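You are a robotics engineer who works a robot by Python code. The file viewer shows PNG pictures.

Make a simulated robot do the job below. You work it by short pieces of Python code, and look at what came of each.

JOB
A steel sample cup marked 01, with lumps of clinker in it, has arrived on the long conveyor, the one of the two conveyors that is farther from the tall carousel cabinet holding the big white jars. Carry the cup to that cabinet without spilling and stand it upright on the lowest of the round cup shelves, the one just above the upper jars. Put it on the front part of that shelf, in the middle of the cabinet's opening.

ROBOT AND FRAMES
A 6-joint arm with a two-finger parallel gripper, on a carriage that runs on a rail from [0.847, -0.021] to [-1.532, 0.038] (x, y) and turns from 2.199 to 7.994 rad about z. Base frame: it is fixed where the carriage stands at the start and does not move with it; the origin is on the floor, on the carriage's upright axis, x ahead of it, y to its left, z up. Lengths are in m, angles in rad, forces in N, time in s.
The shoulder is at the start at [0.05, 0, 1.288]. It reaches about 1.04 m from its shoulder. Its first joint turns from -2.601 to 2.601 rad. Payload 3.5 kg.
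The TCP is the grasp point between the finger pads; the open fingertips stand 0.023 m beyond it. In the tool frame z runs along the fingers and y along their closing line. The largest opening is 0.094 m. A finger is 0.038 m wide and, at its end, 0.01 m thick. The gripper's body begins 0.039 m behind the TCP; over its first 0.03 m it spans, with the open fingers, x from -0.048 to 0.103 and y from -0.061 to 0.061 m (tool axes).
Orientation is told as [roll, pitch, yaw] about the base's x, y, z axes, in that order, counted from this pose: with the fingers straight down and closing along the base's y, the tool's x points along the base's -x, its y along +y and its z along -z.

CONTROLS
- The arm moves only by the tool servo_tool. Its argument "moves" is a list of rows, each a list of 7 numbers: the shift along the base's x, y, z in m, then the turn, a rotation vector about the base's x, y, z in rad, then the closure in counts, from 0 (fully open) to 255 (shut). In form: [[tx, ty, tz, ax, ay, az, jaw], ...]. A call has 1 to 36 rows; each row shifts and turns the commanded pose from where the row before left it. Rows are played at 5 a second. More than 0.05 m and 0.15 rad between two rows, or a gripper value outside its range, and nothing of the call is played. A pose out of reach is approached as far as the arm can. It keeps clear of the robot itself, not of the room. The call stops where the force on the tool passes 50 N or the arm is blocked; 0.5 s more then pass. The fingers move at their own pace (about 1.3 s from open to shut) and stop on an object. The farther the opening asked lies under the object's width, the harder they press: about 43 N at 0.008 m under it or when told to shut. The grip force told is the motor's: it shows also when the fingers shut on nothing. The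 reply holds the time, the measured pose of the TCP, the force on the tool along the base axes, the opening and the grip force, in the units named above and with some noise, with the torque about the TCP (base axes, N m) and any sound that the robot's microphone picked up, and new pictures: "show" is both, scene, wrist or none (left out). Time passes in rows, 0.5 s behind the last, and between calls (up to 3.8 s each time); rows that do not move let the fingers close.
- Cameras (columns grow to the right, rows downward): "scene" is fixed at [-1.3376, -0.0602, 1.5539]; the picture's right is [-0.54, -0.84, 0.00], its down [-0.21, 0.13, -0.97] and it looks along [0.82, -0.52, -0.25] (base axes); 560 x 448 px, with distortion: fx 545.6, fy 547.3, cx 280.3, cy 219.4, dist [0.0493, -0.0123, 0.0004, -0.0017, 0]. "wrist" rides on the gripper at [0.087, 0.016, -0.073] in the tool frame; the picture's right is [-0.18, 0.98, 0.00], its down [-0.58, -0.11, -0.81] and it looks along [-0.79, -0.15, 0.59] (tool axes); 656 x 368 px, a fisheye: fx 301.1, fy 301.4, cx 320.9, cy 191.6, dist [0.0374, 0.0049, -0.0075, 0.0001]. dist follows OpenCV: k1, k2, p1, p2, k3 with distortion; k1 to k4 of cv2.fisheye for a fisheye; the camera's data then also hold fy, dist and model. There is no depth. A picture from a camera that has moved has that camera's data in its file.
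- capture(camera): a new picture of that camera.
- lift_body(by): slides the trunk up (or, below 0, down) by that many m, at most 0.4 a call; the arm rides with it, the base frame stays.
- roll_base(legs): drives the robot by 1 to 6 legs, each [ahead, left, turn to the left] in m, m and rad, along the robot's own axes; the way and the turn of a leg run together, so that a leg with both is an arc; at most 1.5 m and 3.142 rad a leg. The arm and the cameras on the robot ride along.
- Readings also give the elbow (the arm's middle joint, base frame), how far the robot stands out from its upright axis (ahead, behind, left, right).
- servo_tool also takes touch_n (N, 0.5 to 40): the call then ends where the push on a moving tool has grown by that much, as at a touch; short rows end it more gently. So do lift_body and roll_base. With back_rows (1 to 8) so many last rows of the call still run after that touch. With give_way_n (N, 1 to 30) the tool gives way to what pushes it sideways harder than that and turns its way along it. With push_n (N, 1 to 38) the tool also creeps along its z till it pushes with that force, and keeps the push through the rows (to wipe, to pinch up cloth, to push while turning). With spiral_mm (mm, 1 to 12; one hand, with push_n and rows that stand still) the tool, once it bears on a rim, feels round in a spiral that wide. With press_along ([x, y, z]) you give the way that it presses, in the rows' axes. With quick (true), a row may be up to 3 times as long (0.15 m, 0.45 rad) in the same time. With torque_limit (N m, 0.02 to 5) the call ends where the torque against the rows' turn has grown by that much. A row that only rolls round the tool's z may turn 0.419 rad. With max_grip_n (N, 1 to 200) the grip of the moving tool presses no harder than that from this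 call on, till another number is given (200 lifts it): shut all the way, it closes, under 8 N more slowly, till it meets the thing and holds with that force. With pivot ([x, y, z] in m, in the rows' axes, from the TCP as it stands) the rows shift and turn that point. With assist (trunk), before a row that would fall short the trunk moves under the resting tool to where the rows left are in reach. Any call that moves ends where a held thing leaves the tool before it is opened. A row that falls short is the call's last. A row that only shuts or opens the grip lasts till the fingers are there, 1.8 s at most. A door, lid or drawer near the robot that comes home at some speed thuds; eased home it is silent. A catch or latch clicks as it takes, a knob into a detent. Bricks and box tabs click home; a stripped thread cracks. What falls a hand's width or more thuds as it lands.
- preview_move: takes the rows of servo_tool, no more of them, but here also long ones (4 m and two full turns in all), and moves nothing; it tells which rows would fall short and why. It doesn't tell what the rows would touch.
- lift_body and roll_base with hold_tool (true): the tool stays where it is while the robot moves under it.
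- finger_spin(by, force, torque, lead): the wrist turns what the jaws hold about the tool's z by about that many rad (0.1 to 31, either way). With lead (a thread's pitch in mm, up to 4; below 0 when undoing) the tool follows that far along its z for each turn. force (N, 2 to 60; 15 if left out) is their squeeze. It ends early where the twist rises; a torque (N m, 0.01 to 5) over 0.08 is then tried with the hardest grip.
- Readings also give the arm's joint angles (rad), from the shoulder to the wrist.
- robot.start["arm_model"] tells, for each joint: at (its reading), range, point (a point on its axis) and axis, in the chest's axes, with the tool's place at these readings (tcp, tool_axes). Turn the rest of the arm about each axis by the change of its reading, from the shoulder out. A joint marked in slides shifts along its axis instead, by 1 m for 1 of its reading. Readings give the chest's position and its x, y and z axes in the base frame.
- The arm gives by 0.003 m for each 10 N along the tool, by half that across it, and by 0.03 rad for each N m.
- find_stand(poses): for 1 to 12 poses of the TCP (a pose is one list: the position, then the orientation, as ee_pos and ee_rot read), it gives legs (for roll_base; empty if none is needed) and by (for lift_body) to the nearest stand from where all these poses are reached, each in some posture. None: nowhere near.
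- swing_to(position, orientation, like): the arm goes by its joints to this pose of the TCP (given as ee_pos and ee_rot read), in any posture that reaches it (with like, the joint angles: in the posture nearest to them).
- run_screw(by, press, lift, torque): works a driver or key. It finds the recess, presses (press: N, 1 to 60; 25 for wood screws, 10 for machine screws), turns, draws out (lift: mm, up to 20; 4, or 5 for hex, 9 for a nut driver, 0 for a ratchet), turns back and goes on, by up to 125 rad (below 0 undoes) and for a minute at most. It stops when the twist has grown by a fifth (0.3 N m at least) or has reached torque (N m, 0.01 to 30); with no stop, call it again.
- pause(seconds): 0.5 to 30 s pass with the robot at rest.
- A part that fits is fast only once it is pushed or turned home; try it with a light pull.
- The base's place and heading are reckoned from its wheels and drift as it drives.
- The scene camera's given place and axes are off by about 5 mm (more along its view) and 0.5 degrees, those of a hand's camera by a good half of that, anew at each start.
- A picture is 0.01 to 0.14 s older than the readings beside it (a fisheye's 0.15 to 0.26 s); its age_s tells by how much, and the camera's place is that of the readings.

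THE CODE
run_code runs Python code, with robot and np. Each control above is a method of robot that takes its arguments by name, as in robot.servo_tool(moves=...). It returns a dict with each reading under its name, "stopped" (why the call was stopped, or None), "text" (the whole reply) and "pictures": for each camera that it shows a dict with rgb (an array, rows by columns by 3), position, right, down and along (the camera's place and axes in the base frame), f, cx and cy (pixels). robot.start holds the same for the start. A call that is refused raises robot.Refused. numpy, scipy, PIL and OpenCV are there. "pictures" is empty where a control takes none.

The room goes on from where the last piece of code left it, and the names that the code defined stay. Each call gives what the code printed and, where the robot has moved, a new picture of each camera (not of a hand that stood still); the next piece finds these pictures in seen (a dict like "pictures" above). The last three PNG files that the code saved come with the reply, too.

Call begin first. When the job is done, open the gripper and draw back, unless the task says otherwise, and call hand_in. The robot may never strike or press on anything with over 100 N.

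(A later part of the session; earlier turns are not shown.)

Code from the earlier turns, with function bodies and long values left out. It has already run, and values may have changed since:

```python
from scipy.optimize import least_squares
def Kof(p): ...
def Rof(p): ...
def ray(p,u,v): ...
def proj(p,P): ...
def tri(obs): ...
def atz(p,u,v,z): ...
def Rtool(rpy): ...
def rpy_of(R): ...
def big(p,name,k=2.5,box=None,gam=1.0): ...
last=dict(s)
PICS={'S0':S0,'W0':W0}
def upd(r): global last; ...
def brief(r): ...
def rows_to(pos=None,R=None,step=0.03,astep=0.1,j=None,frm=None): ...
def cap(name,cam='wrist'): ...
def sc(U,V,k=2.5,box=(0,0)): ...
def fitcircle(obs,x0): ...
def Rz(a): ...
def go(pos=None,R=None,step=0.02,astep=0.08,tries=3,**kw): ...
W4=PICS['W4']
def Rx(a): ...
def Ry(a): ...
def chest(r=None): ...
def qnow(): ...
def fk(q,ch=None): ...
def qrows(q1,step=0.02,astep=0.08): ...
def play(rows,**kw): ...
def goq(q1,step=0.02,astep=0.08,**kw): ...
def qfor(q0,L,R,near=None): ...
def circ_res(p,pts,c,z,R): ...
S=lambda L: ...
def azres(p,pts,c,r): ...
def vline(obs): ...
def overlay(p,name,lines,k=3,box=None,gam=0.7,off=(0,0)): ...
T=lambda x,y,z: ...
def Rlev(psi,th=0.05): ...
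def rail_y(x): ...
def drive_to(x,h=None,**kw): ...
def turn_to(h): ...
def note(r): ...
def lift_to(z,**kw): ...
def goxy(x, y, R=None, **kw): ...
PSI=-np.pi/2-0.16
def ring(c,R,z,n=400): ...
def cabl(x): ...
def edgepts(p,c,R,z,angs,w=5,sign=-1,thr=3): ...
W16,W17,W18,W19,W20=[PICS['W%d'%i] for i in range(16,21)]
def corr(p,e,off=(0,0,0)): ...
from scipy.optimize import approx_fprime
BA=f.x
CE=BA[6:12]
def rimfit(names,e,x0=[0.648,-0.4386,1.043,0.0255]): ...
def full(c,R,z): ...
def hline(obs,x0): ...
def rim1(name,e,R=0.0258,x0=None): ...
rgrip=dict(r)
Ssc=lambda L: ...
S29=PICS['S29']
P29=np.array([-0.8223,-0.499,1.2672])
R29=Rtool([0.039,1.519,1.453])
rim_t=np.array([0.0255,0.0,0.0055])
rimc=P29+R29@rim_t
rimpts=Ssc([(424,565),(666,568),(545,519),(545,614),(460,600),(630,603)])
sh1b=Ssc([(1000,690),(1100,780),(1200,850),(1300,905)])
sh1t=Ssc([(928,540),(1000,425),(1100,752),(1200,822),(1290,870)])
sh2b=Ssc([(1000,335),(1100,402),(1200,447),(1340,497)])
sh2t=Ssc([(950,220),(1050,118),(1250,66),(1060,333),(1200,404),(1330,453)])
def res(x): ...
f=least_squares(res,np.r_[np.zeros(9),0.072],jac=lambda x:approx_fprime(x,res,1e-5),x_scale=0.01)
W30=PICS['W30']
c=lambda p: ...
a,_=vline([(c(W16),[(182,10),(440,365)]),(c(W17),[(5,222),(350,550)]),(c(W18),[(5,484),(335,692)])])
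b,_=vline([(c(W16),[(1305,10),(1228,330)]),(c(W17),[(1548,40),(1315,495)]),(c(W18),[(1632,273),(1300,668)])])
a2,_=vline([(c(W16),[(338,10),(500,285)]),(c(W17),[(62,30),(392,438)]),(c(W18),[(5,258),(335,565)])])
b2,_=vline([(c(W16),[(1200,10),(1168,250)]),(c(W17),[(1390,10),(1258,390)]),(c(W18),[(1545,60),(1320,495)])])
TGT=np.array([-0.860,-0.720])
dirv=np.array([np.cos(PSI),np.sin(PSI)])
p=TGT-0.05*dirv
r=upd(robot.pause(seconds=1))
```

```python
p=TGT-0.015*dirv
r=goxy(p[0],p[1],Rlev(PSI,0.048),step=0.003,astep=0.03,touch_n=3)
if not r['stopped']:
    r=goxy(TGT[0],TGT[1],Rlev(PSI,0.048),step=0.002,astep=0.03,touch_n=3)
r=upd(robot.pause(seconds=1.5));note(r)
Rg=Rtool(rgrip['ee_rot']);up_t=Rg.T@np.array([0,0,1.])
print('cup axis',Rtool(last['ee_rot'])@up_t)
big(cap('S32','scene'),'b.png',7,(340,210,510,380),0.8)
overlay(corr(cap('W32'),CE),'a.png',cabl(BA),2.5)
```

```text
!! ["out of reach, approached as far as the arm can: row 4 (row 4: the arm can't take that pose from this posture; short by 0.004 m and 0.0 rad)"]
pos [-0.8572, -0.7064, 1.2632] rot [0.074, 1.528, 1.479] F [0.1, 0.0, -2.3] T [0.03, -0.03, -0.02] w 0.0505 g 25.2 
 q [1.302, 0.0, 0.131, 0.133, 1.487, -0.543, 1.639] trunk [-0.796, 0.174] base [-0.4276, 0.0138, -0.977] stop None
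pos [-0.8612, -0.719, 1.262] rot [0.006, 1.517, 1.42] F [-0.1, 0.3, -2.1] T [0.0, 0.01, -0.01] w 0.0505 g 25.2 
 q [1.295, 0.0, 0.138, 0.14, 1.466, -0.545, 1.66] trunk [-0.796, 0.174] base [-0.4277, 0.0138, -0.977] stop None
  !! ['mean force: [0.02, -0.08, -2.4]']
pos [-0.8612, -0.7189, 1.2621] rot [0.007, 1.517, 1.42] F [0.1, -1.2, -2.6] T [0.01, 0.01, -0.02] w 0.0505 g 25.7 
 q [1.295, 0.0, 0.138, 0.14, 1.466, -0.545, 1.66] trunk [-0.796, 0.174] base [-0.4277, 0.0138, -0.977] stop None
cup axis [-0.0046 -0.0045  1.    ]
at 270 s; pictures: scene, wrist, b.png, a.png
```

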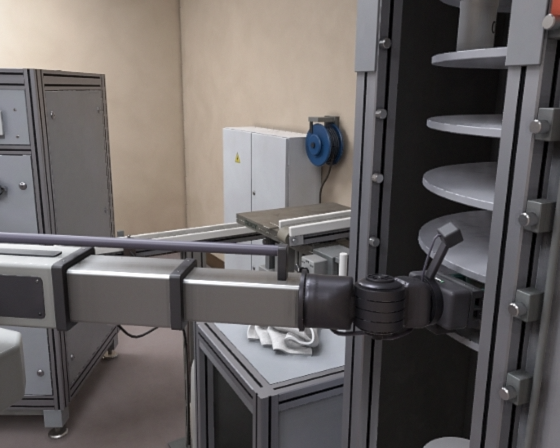

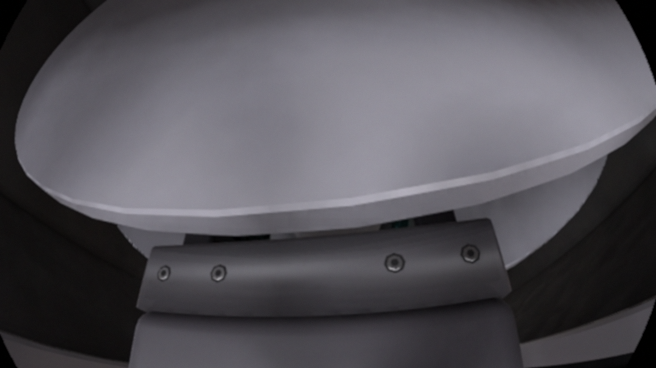

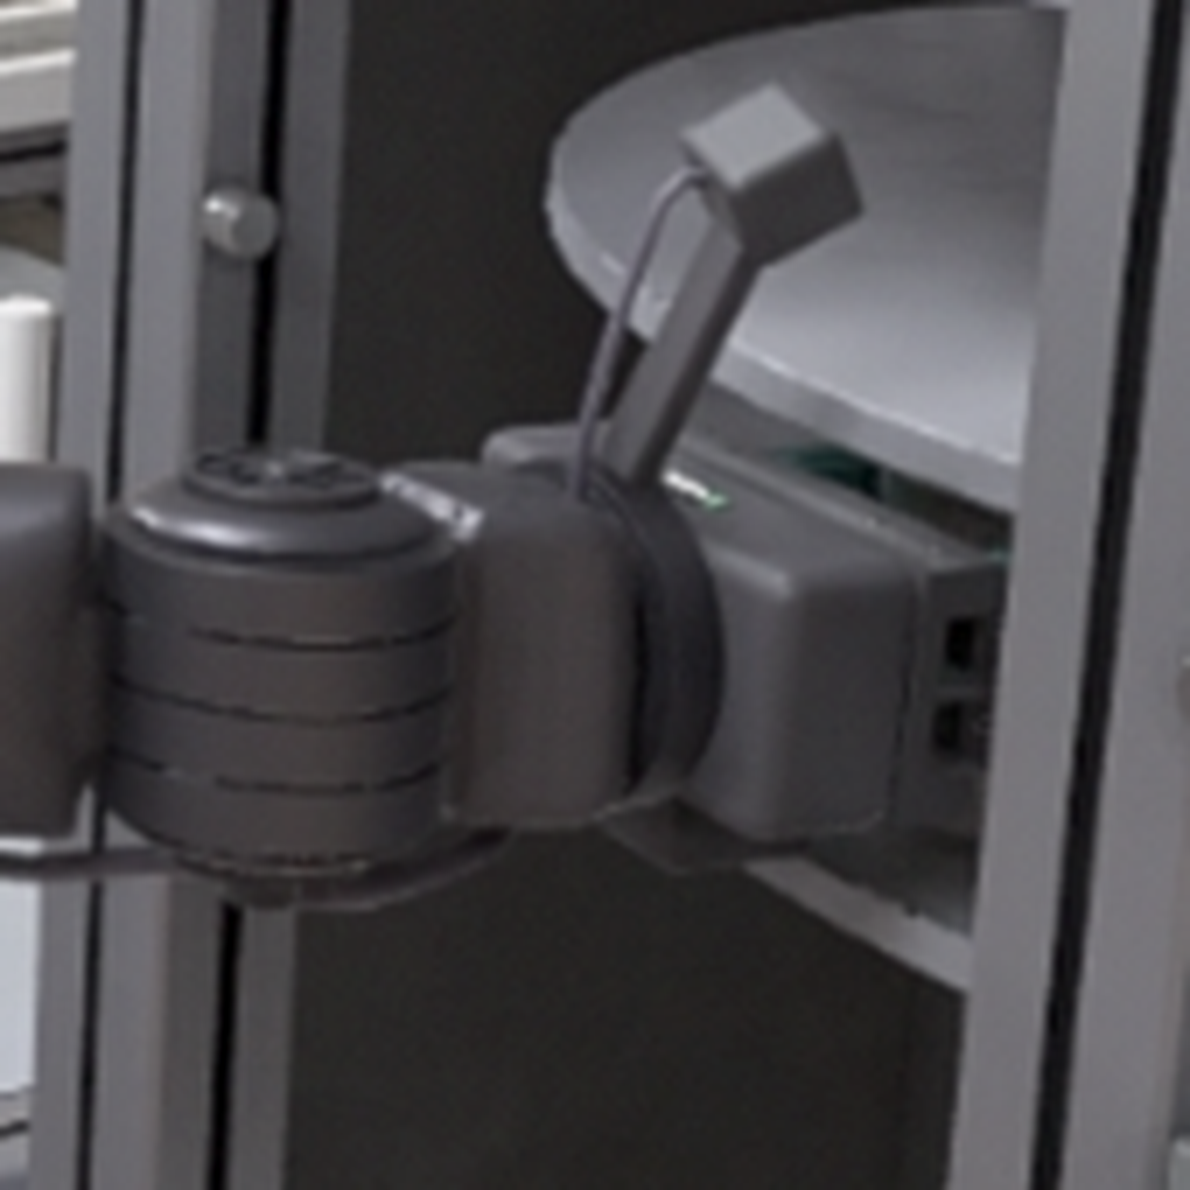

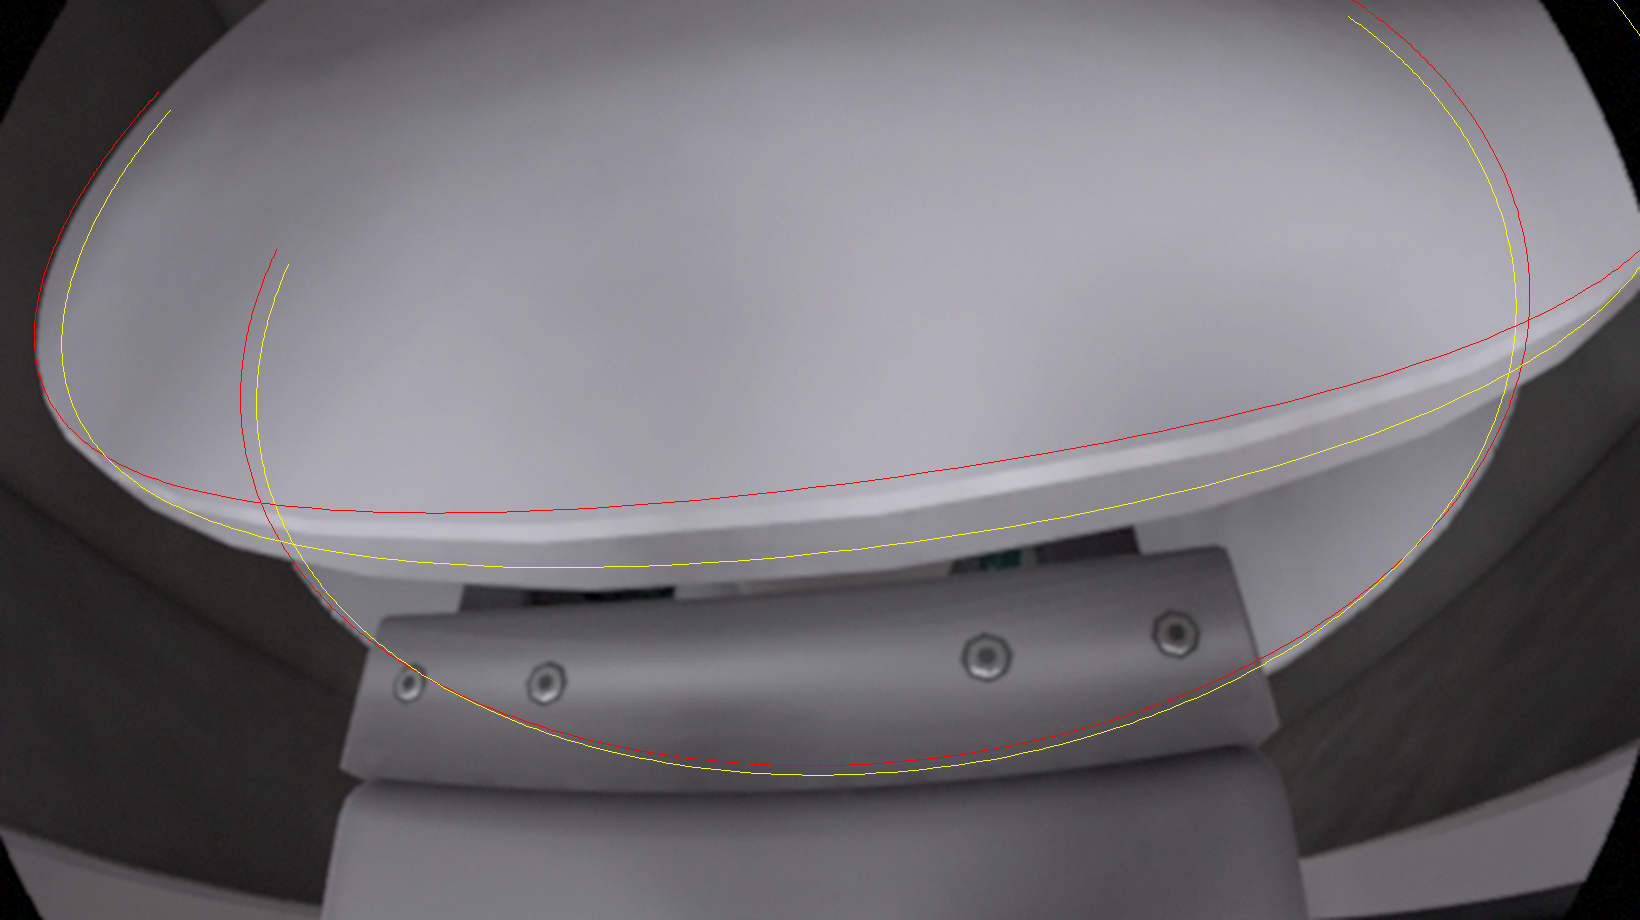

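```python
def meanF(t=1.0):
    r=upd(robot.pause(seconds=t));return np.array(r['mean force']),r
for i in range(14):
    by=-0.002 if last['ee_pos'][2]>1.2595 else -0.001
    try: r=upd(robot.lift_body(by=by,touch_n=2.5))
    except robot.Refused as e: print('refused',e);break
    st=r['stopped'];F,r=meanF()
    print(i,r['ee_pos'],r['trunk travel left (down, up)'],F,r['ft_torque'],st)
    if F[2]>-0.8 or st: break
```

```text
0 [-0.8598, -0.7195, 1.2612] [-0.794, 0.176] [-0.1  -0.21 -2.42] [0.0, -0.01, 0.01] None
1 [-0.8596, -0.7202, 1.2586] [-0.792, 0.178] [ 0.01 -0.21  0.81] [-0.03, 0.07, 0.01] None
at 273 s; pictures: scene, wrist
```

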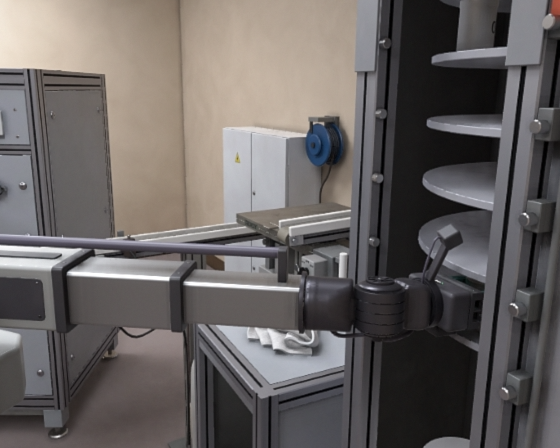

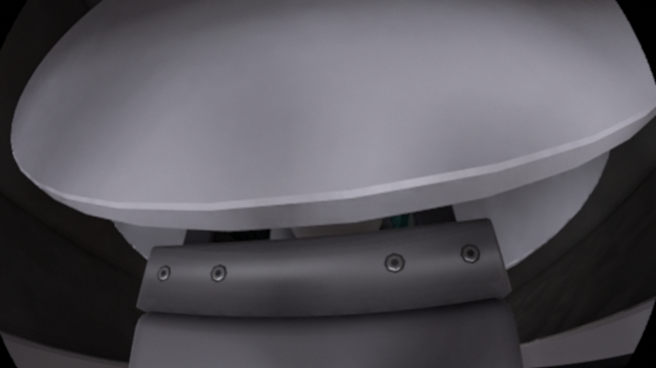

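```python
Ts=[];Fs=[]
for i in range(5):
    F,r=meanF(0.5);Ts.append(r['ft_torque']);Fs.append(F)
T=np.mean(Ts,0);print(np.mean(Fs,0),T)
rplace=dict(last)
if T[0]<0.06:
    rows=[[0,0,0,0,0,0,j] for j in (130,120,112,104,96,85,70,55,40,40)]
    jaw=40
    play(rows)
    F,r=meanF(1.0);print(F,r['width'],r['ee_pos'])
```

```text
[-0.114 -0.224  1.496] [-0.038  0.098  0.01 ]
pos [-0.86, -0.7194, 1.2577] rot [0.02, 1.521, 1.435] F [0.9, -0.7, -0.4] T [0.0, -0.02, 0.03] w 0.0793 g 0.0 
 q [1.295, 0.0, 0.138, 0.14, 1.471, -0.545, 1.655] trunk [-0.792, 0.178] base [-0.4277, 0.0138, -0.977] stop None
[-0.46 -0.18 -0.12] 0.0793 [-0.86, -0.7194, 1.2577]
at 280 s; pictures: scene, wrist
```

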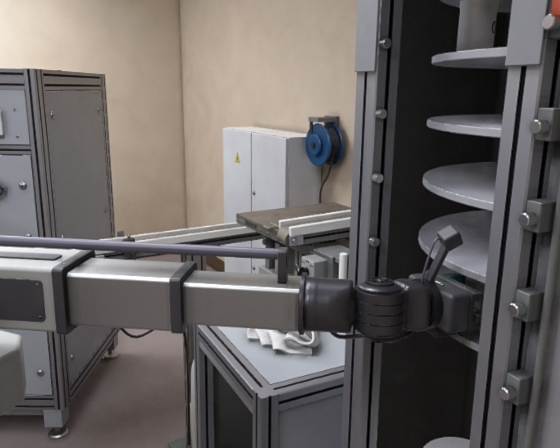

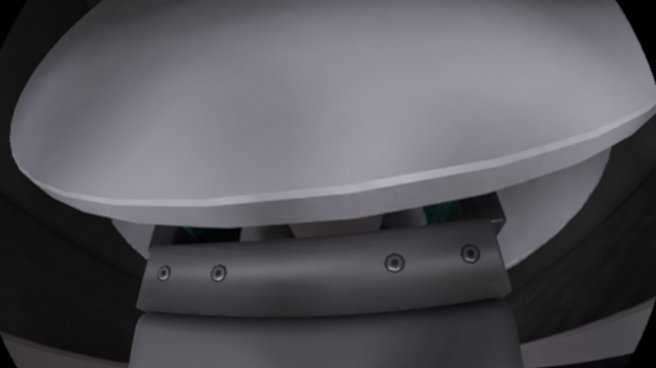

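```python
jaw=0
play([[0,0,0,0,0,0,20],[0,0,0,0,0,0,0]])
r=upd(robot.lift_body(by=0.003,touch_n=4));note(r)
p=TGT-0.085*dirv
goxy(p[0],p[1],Rlev(PSI,0.05),step=0.004,astep=0.03,touch_n=3)
big(cap('W33'),'a.png',2.5,gam=0.7)
p=TGT-0.16*dirv
goxy(p[0],p[1],Rlev(PSI,0.05),step=0.008,astep=0.03,touch_n=4)
big(cap('W34'),'b.png',2.5,gam=0.7)
big(cap('S34','scene'),'c.png',7,(340,210,510,380),0.7)
```

```text
pos [-0.86, -0.7194, 1.2577] rot [0.02, 1.521, 1.435] F [0.2, 0.0, 0.3] T [0.02, -0.02, -0.01] w 0.0938 g 0.0 
 q [1.295, 0.0, 0.138, 0.14, 1.471, -0.545, 1.655] trunk [-0.792, 0.178] base [-0.4277, 0.0138, -0.977] stop None
pos [-0.8595, -0.7197, 1.26] rot [0.019, 1.524, 1.433] F [0.5, -0.2, -0.9] T [0.01, 0.02, 0.0] w 0.0938 g 0.0 
 q [1.295, 0.0, 0.138, 0.14, 1.478, -0.545, 1.649] trunk [-0.795, 0.175] base [-0.4277, 0.0138, -0.977] stop None
pos [-0.8474, -0.6361, 1.2602] rot [0.018, 1.52, 1.433] F [-0.1, 0.1, 0.2] T [0.0, 0.01, 0.01] w 0.0938 g 0.1 
 q [1.367, 0.0, 0.103, 0.105, 1.484, -0.616, 1.642] trunk [-0.795, 0.175] base [-0.4277, 0.0138, -0.977] stop None
pos [-0.8347, -0.5609, 1.2604] rot [0.021, 1.522, 1.423] F [0.9, 0.1, 0.2] T [-0.01, 0.03, -0.01] w 0.0938 g 0.0 
 q [1.445, 0.0, 0.072, 0.073, 1.492, -0.684, 1.63] trunk [-0.795, 0.175] base [-0.4277, 0.0138, -0.977] stop None
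at 292 s; pictures: scene, wrist, a.png, b.png, c.png
```

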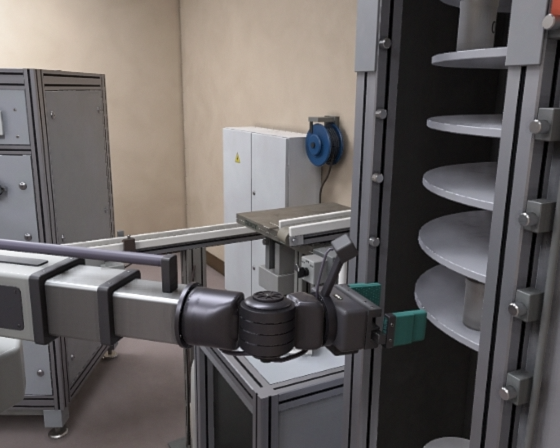

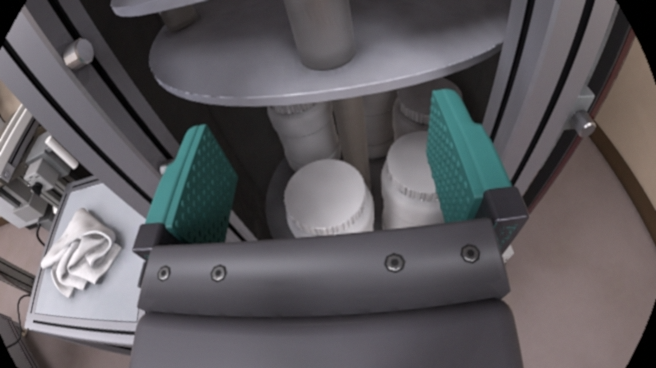

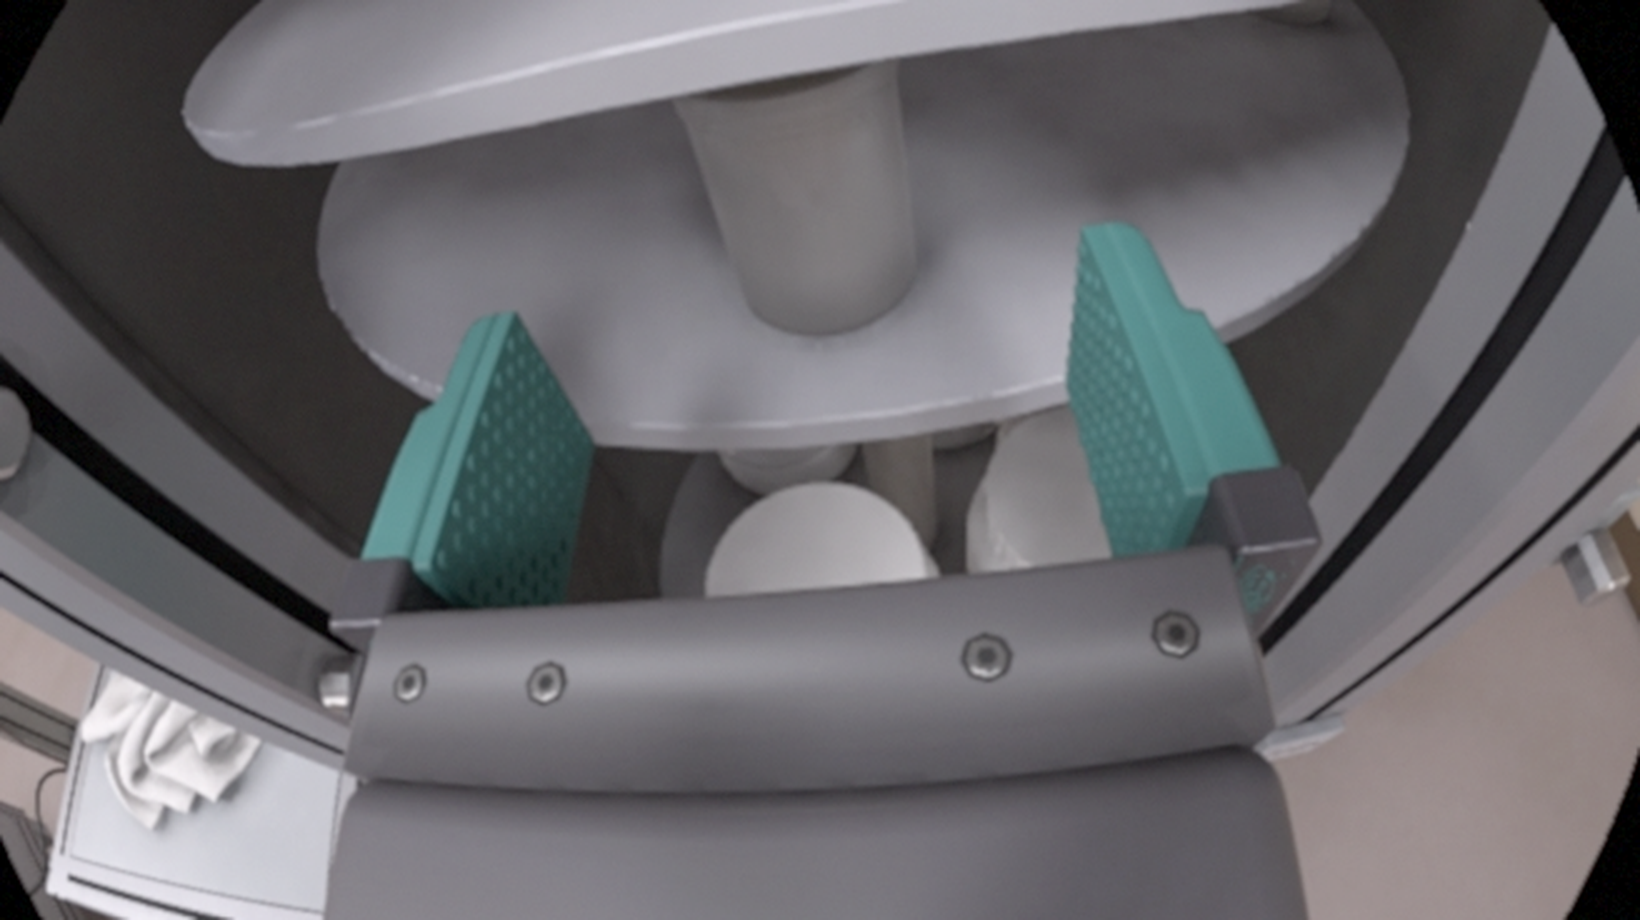

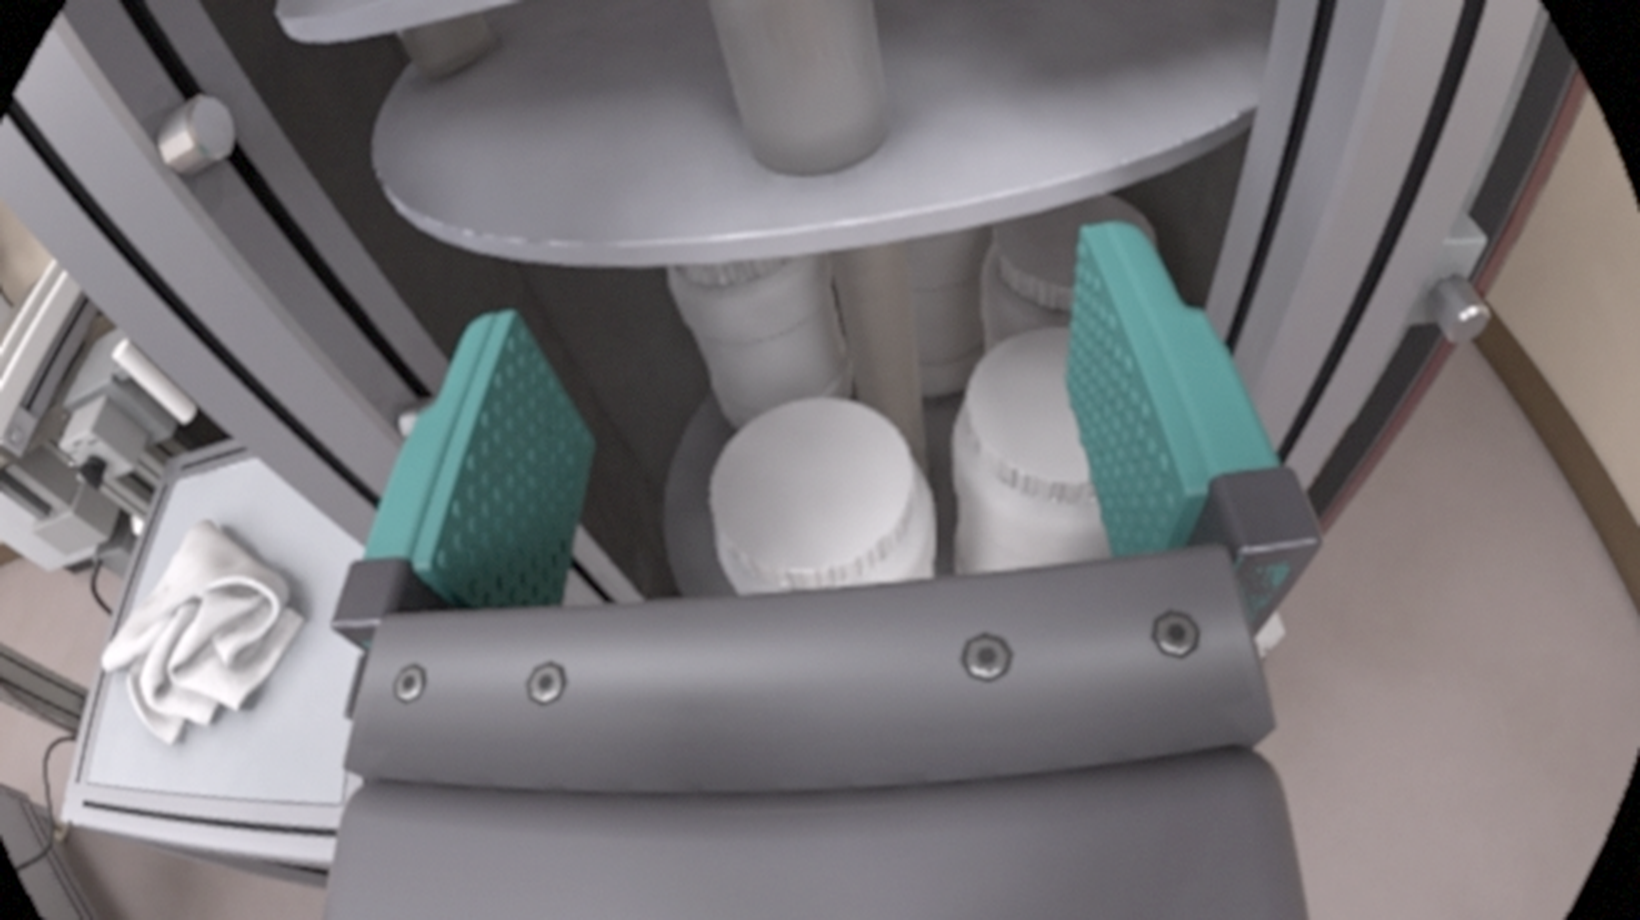

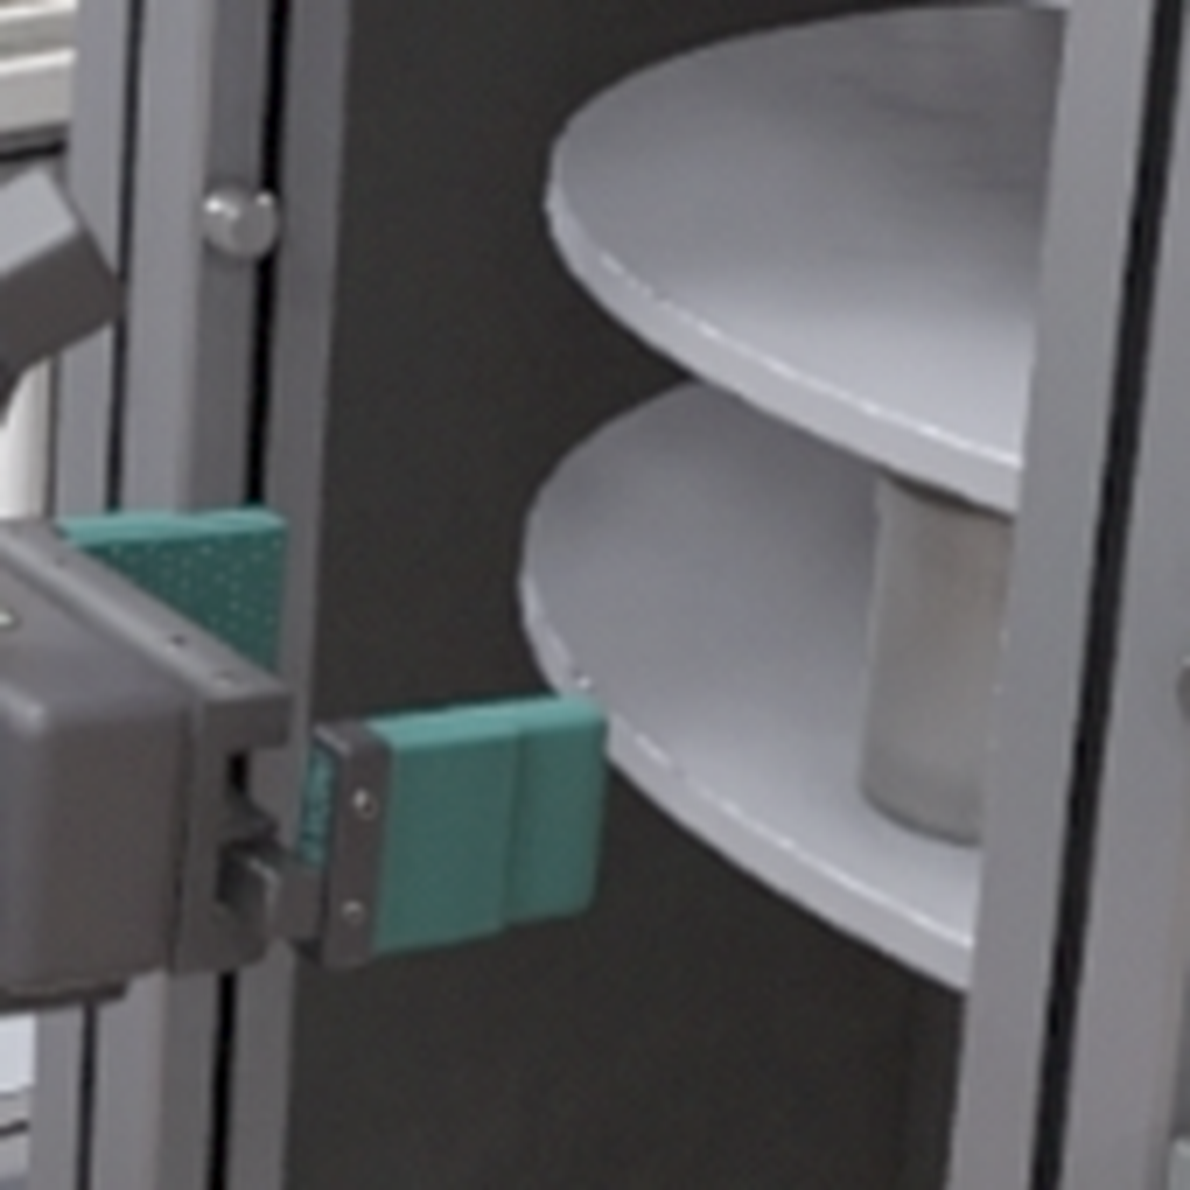

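```python
W33,W34=PICS['W33'],PICS['W34']
def res(x): return np.array(circ_res(c(W33),S([(752,310),(785,330),(820,335),(865,324),(903,297)]),x,BA[3],0.0245)+circ_res(c(W34),S([(755,155),(805,174),(850,166),(882,140)]),x,BA[3],0.0245))
f=least_squares(res,[-0.861,-0.727],jac=lambda x:approx_fprime(x,res,1e-5));cup=f.x
t=(a-b)/np.linalg.norm(a-b);mid=(a+b)/2
u=(mid-BA[:2])/np.linalg.norm(mid-BA[:2])
print('cup',cup,'fit px',np.round(f.fun,1),'in from edge',BA[2]-np.linalg.norm(cup-BA[:2]),'off middle (along the front)',t@(cup-mid),'off the line middle-axis',u[0]*(cup-mid)[1]-u[1]*(cup-mid)[0])
goxy(-0.82,-0.46,Rlev(PSI),step=0.012,astep=0.03,touch_n=6)
lift_to(1.19,touch_n=8)
r=upd(robot.pause(seconds=3));note(r)
big(cap('W35'),'a.png',2.5,gam=0.7)
big(cap('S35','scene'),'b.png',2.5,gam=0.8)
big(W4,'c.png',8,(590,90,656,190),0.8)
```

```text
cup [-0.863  -0.7289] fit px [ 0.6  0.2  0.7  0.3  0.5 -1.1 -1.5 -0.8 -1. ] in from edge 0.052621876182938926 off middle (along the front) -0.005401717801124483 off the line middle-axis -0.0018756850030307963
pos [-0.82, -0.4599, 1.2596] rot [-0.038, 1.513, 1.376] F [0.0, -1.1, -0.5] T [0.01, 0.02, 0.03] w 0.0938 g 0.0 
 q [1.585, 0.0, 0.037, 0.038, 1.492, -0.834, 1.625] trunk [-0.795, 0.175] base [-0.4277, 0.0138, -0.977] stop None
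pos [-0.8201, -0.4611, 1.1909] rot [-0.038, 1.512, 1.376] F [-0.5, 1.0, 0.8] T [-0.01, -0.01, -0.01] w 0.0938 g 0.1 
 q [1.585, 0.0, 0.037, 0.038, 1.492, -0.834, 1.627] trunk [-0.725, 0.245] base [-0.4277, 0.0138, -0.977] stop None
  !! ['mean force: [-0.17, 0.0, 0.11]']
pos [-0.8201, -0.461, 1.191] rot [-0.038, 1.512, 1.374] F [0.2, -0.1, -0.2] T [-0.02, 0.01, -0.01] w 0.0938 g 0.0 
 q [1.585, 0.0, 0.037, 0.038, 1.492, -0.834, 1.627] trunk [-0.725, 0.245] base [-0.4277, 0.0138, -0.977] stop None
at 305 s; pictures: scene, wrist, a.png, b.png, c.png
```

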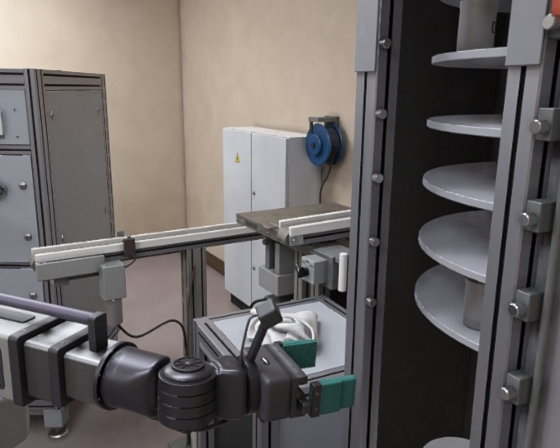

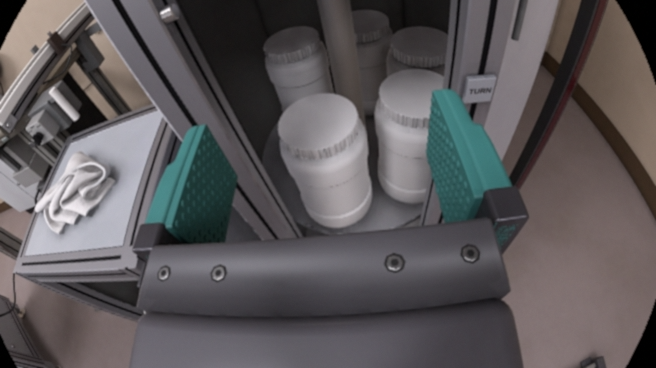

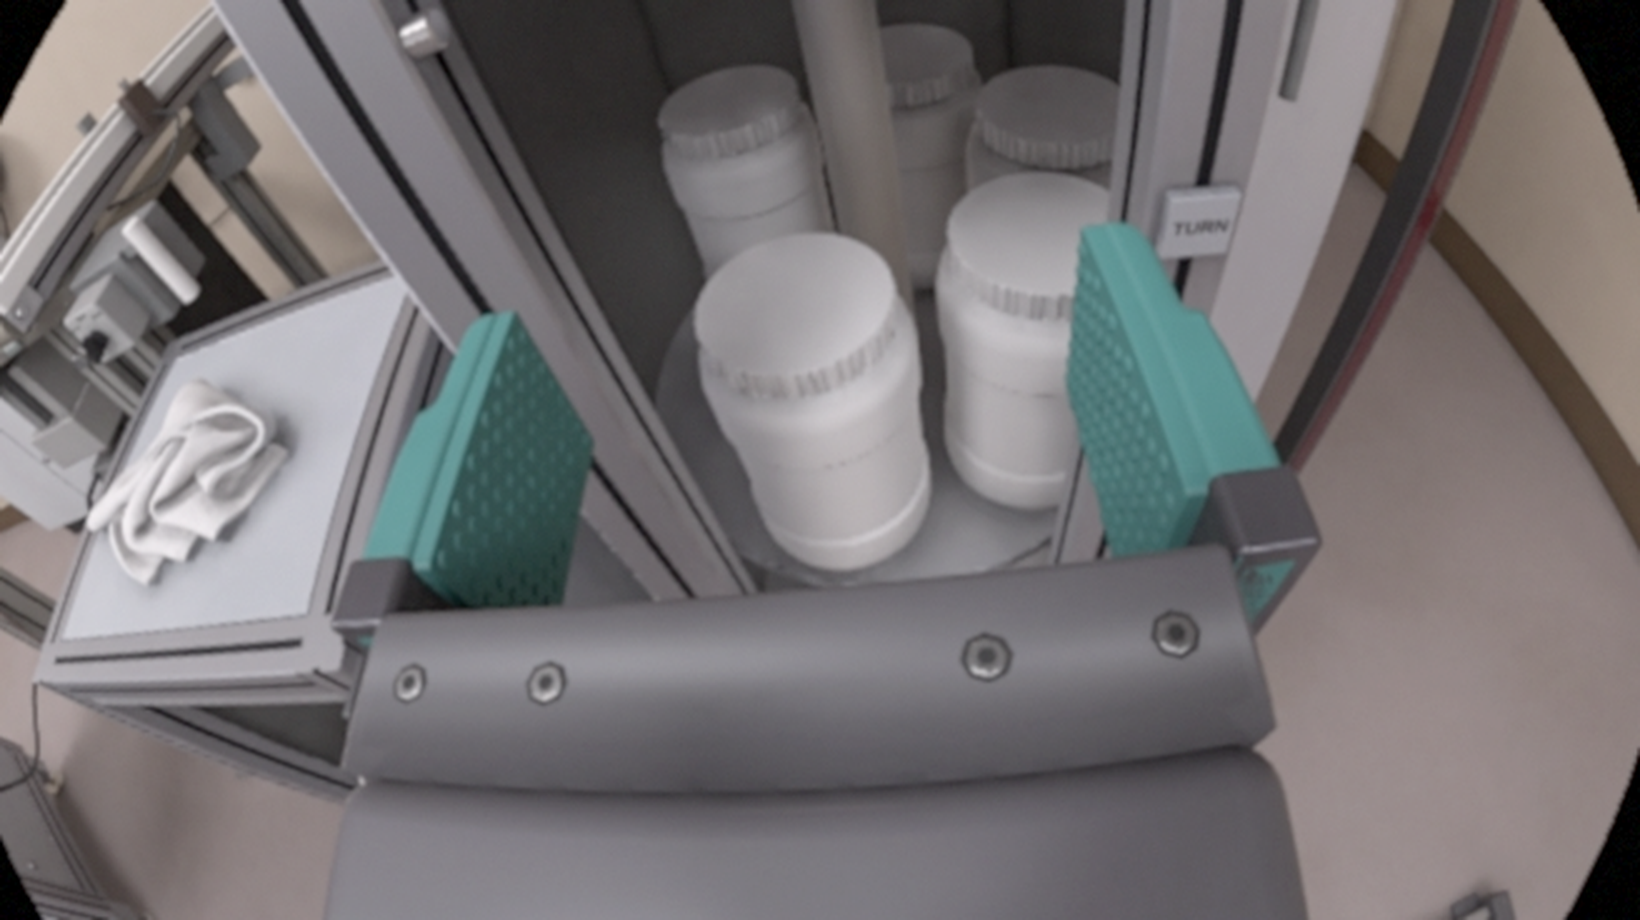

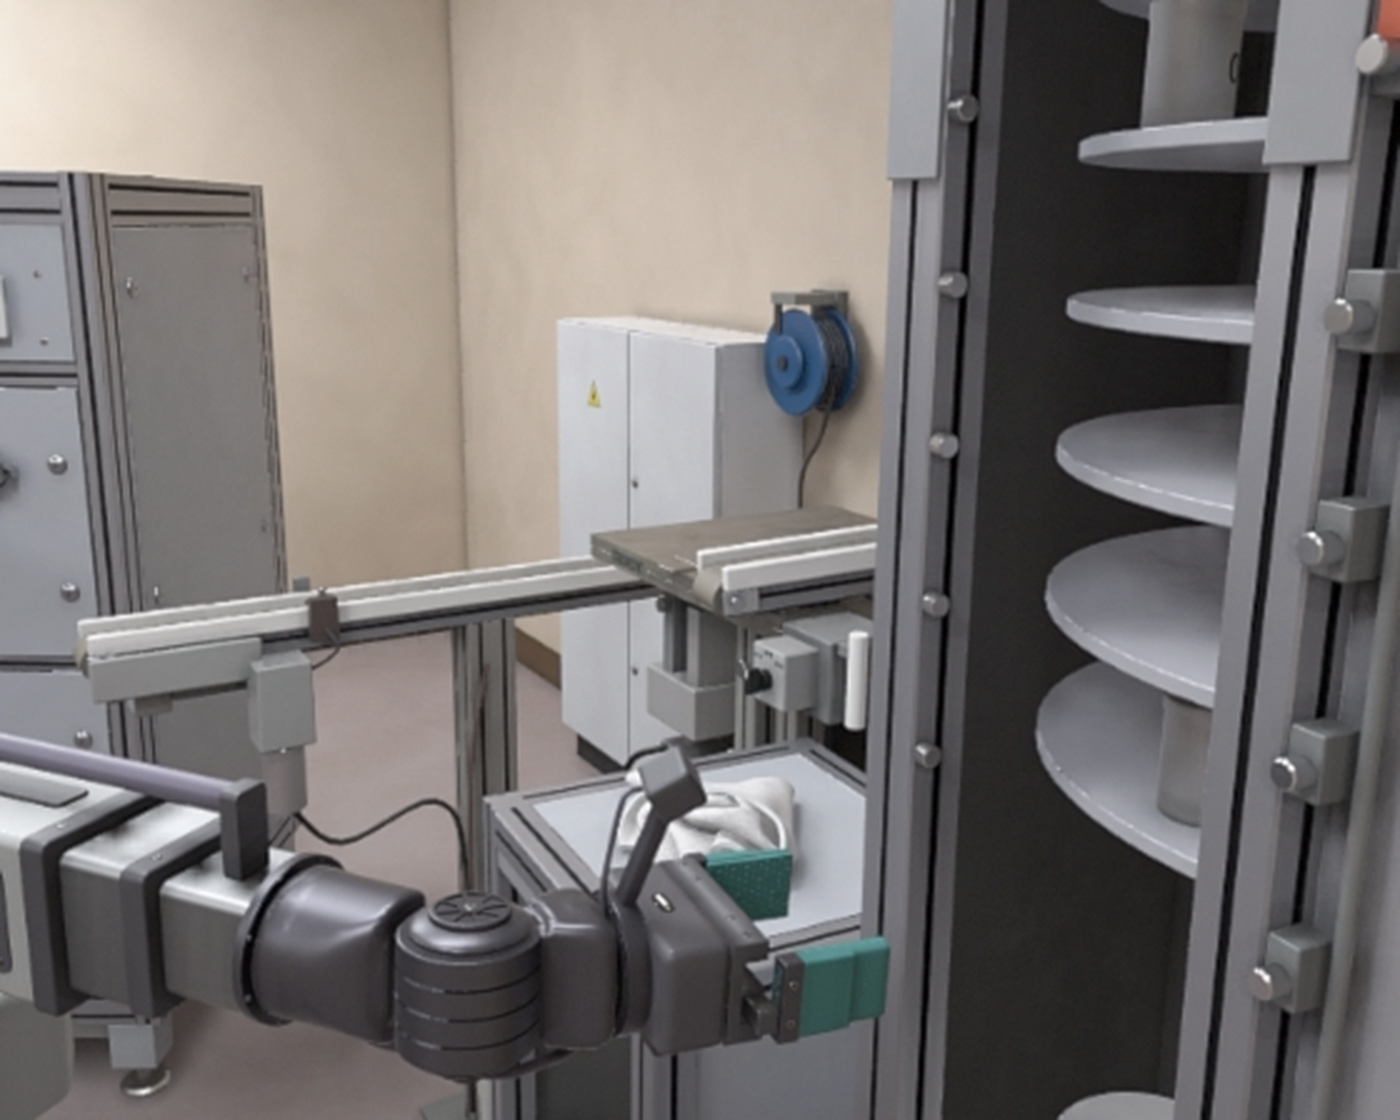

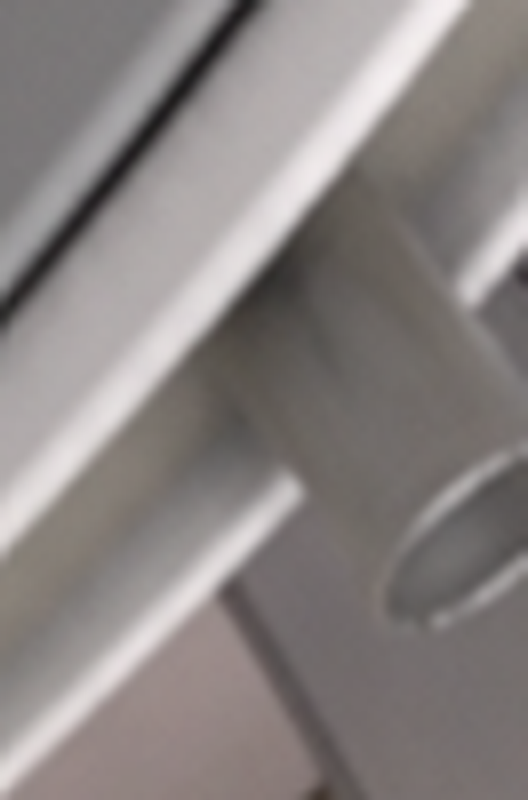

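Request:
hand_in()

```text
Handed in.
```

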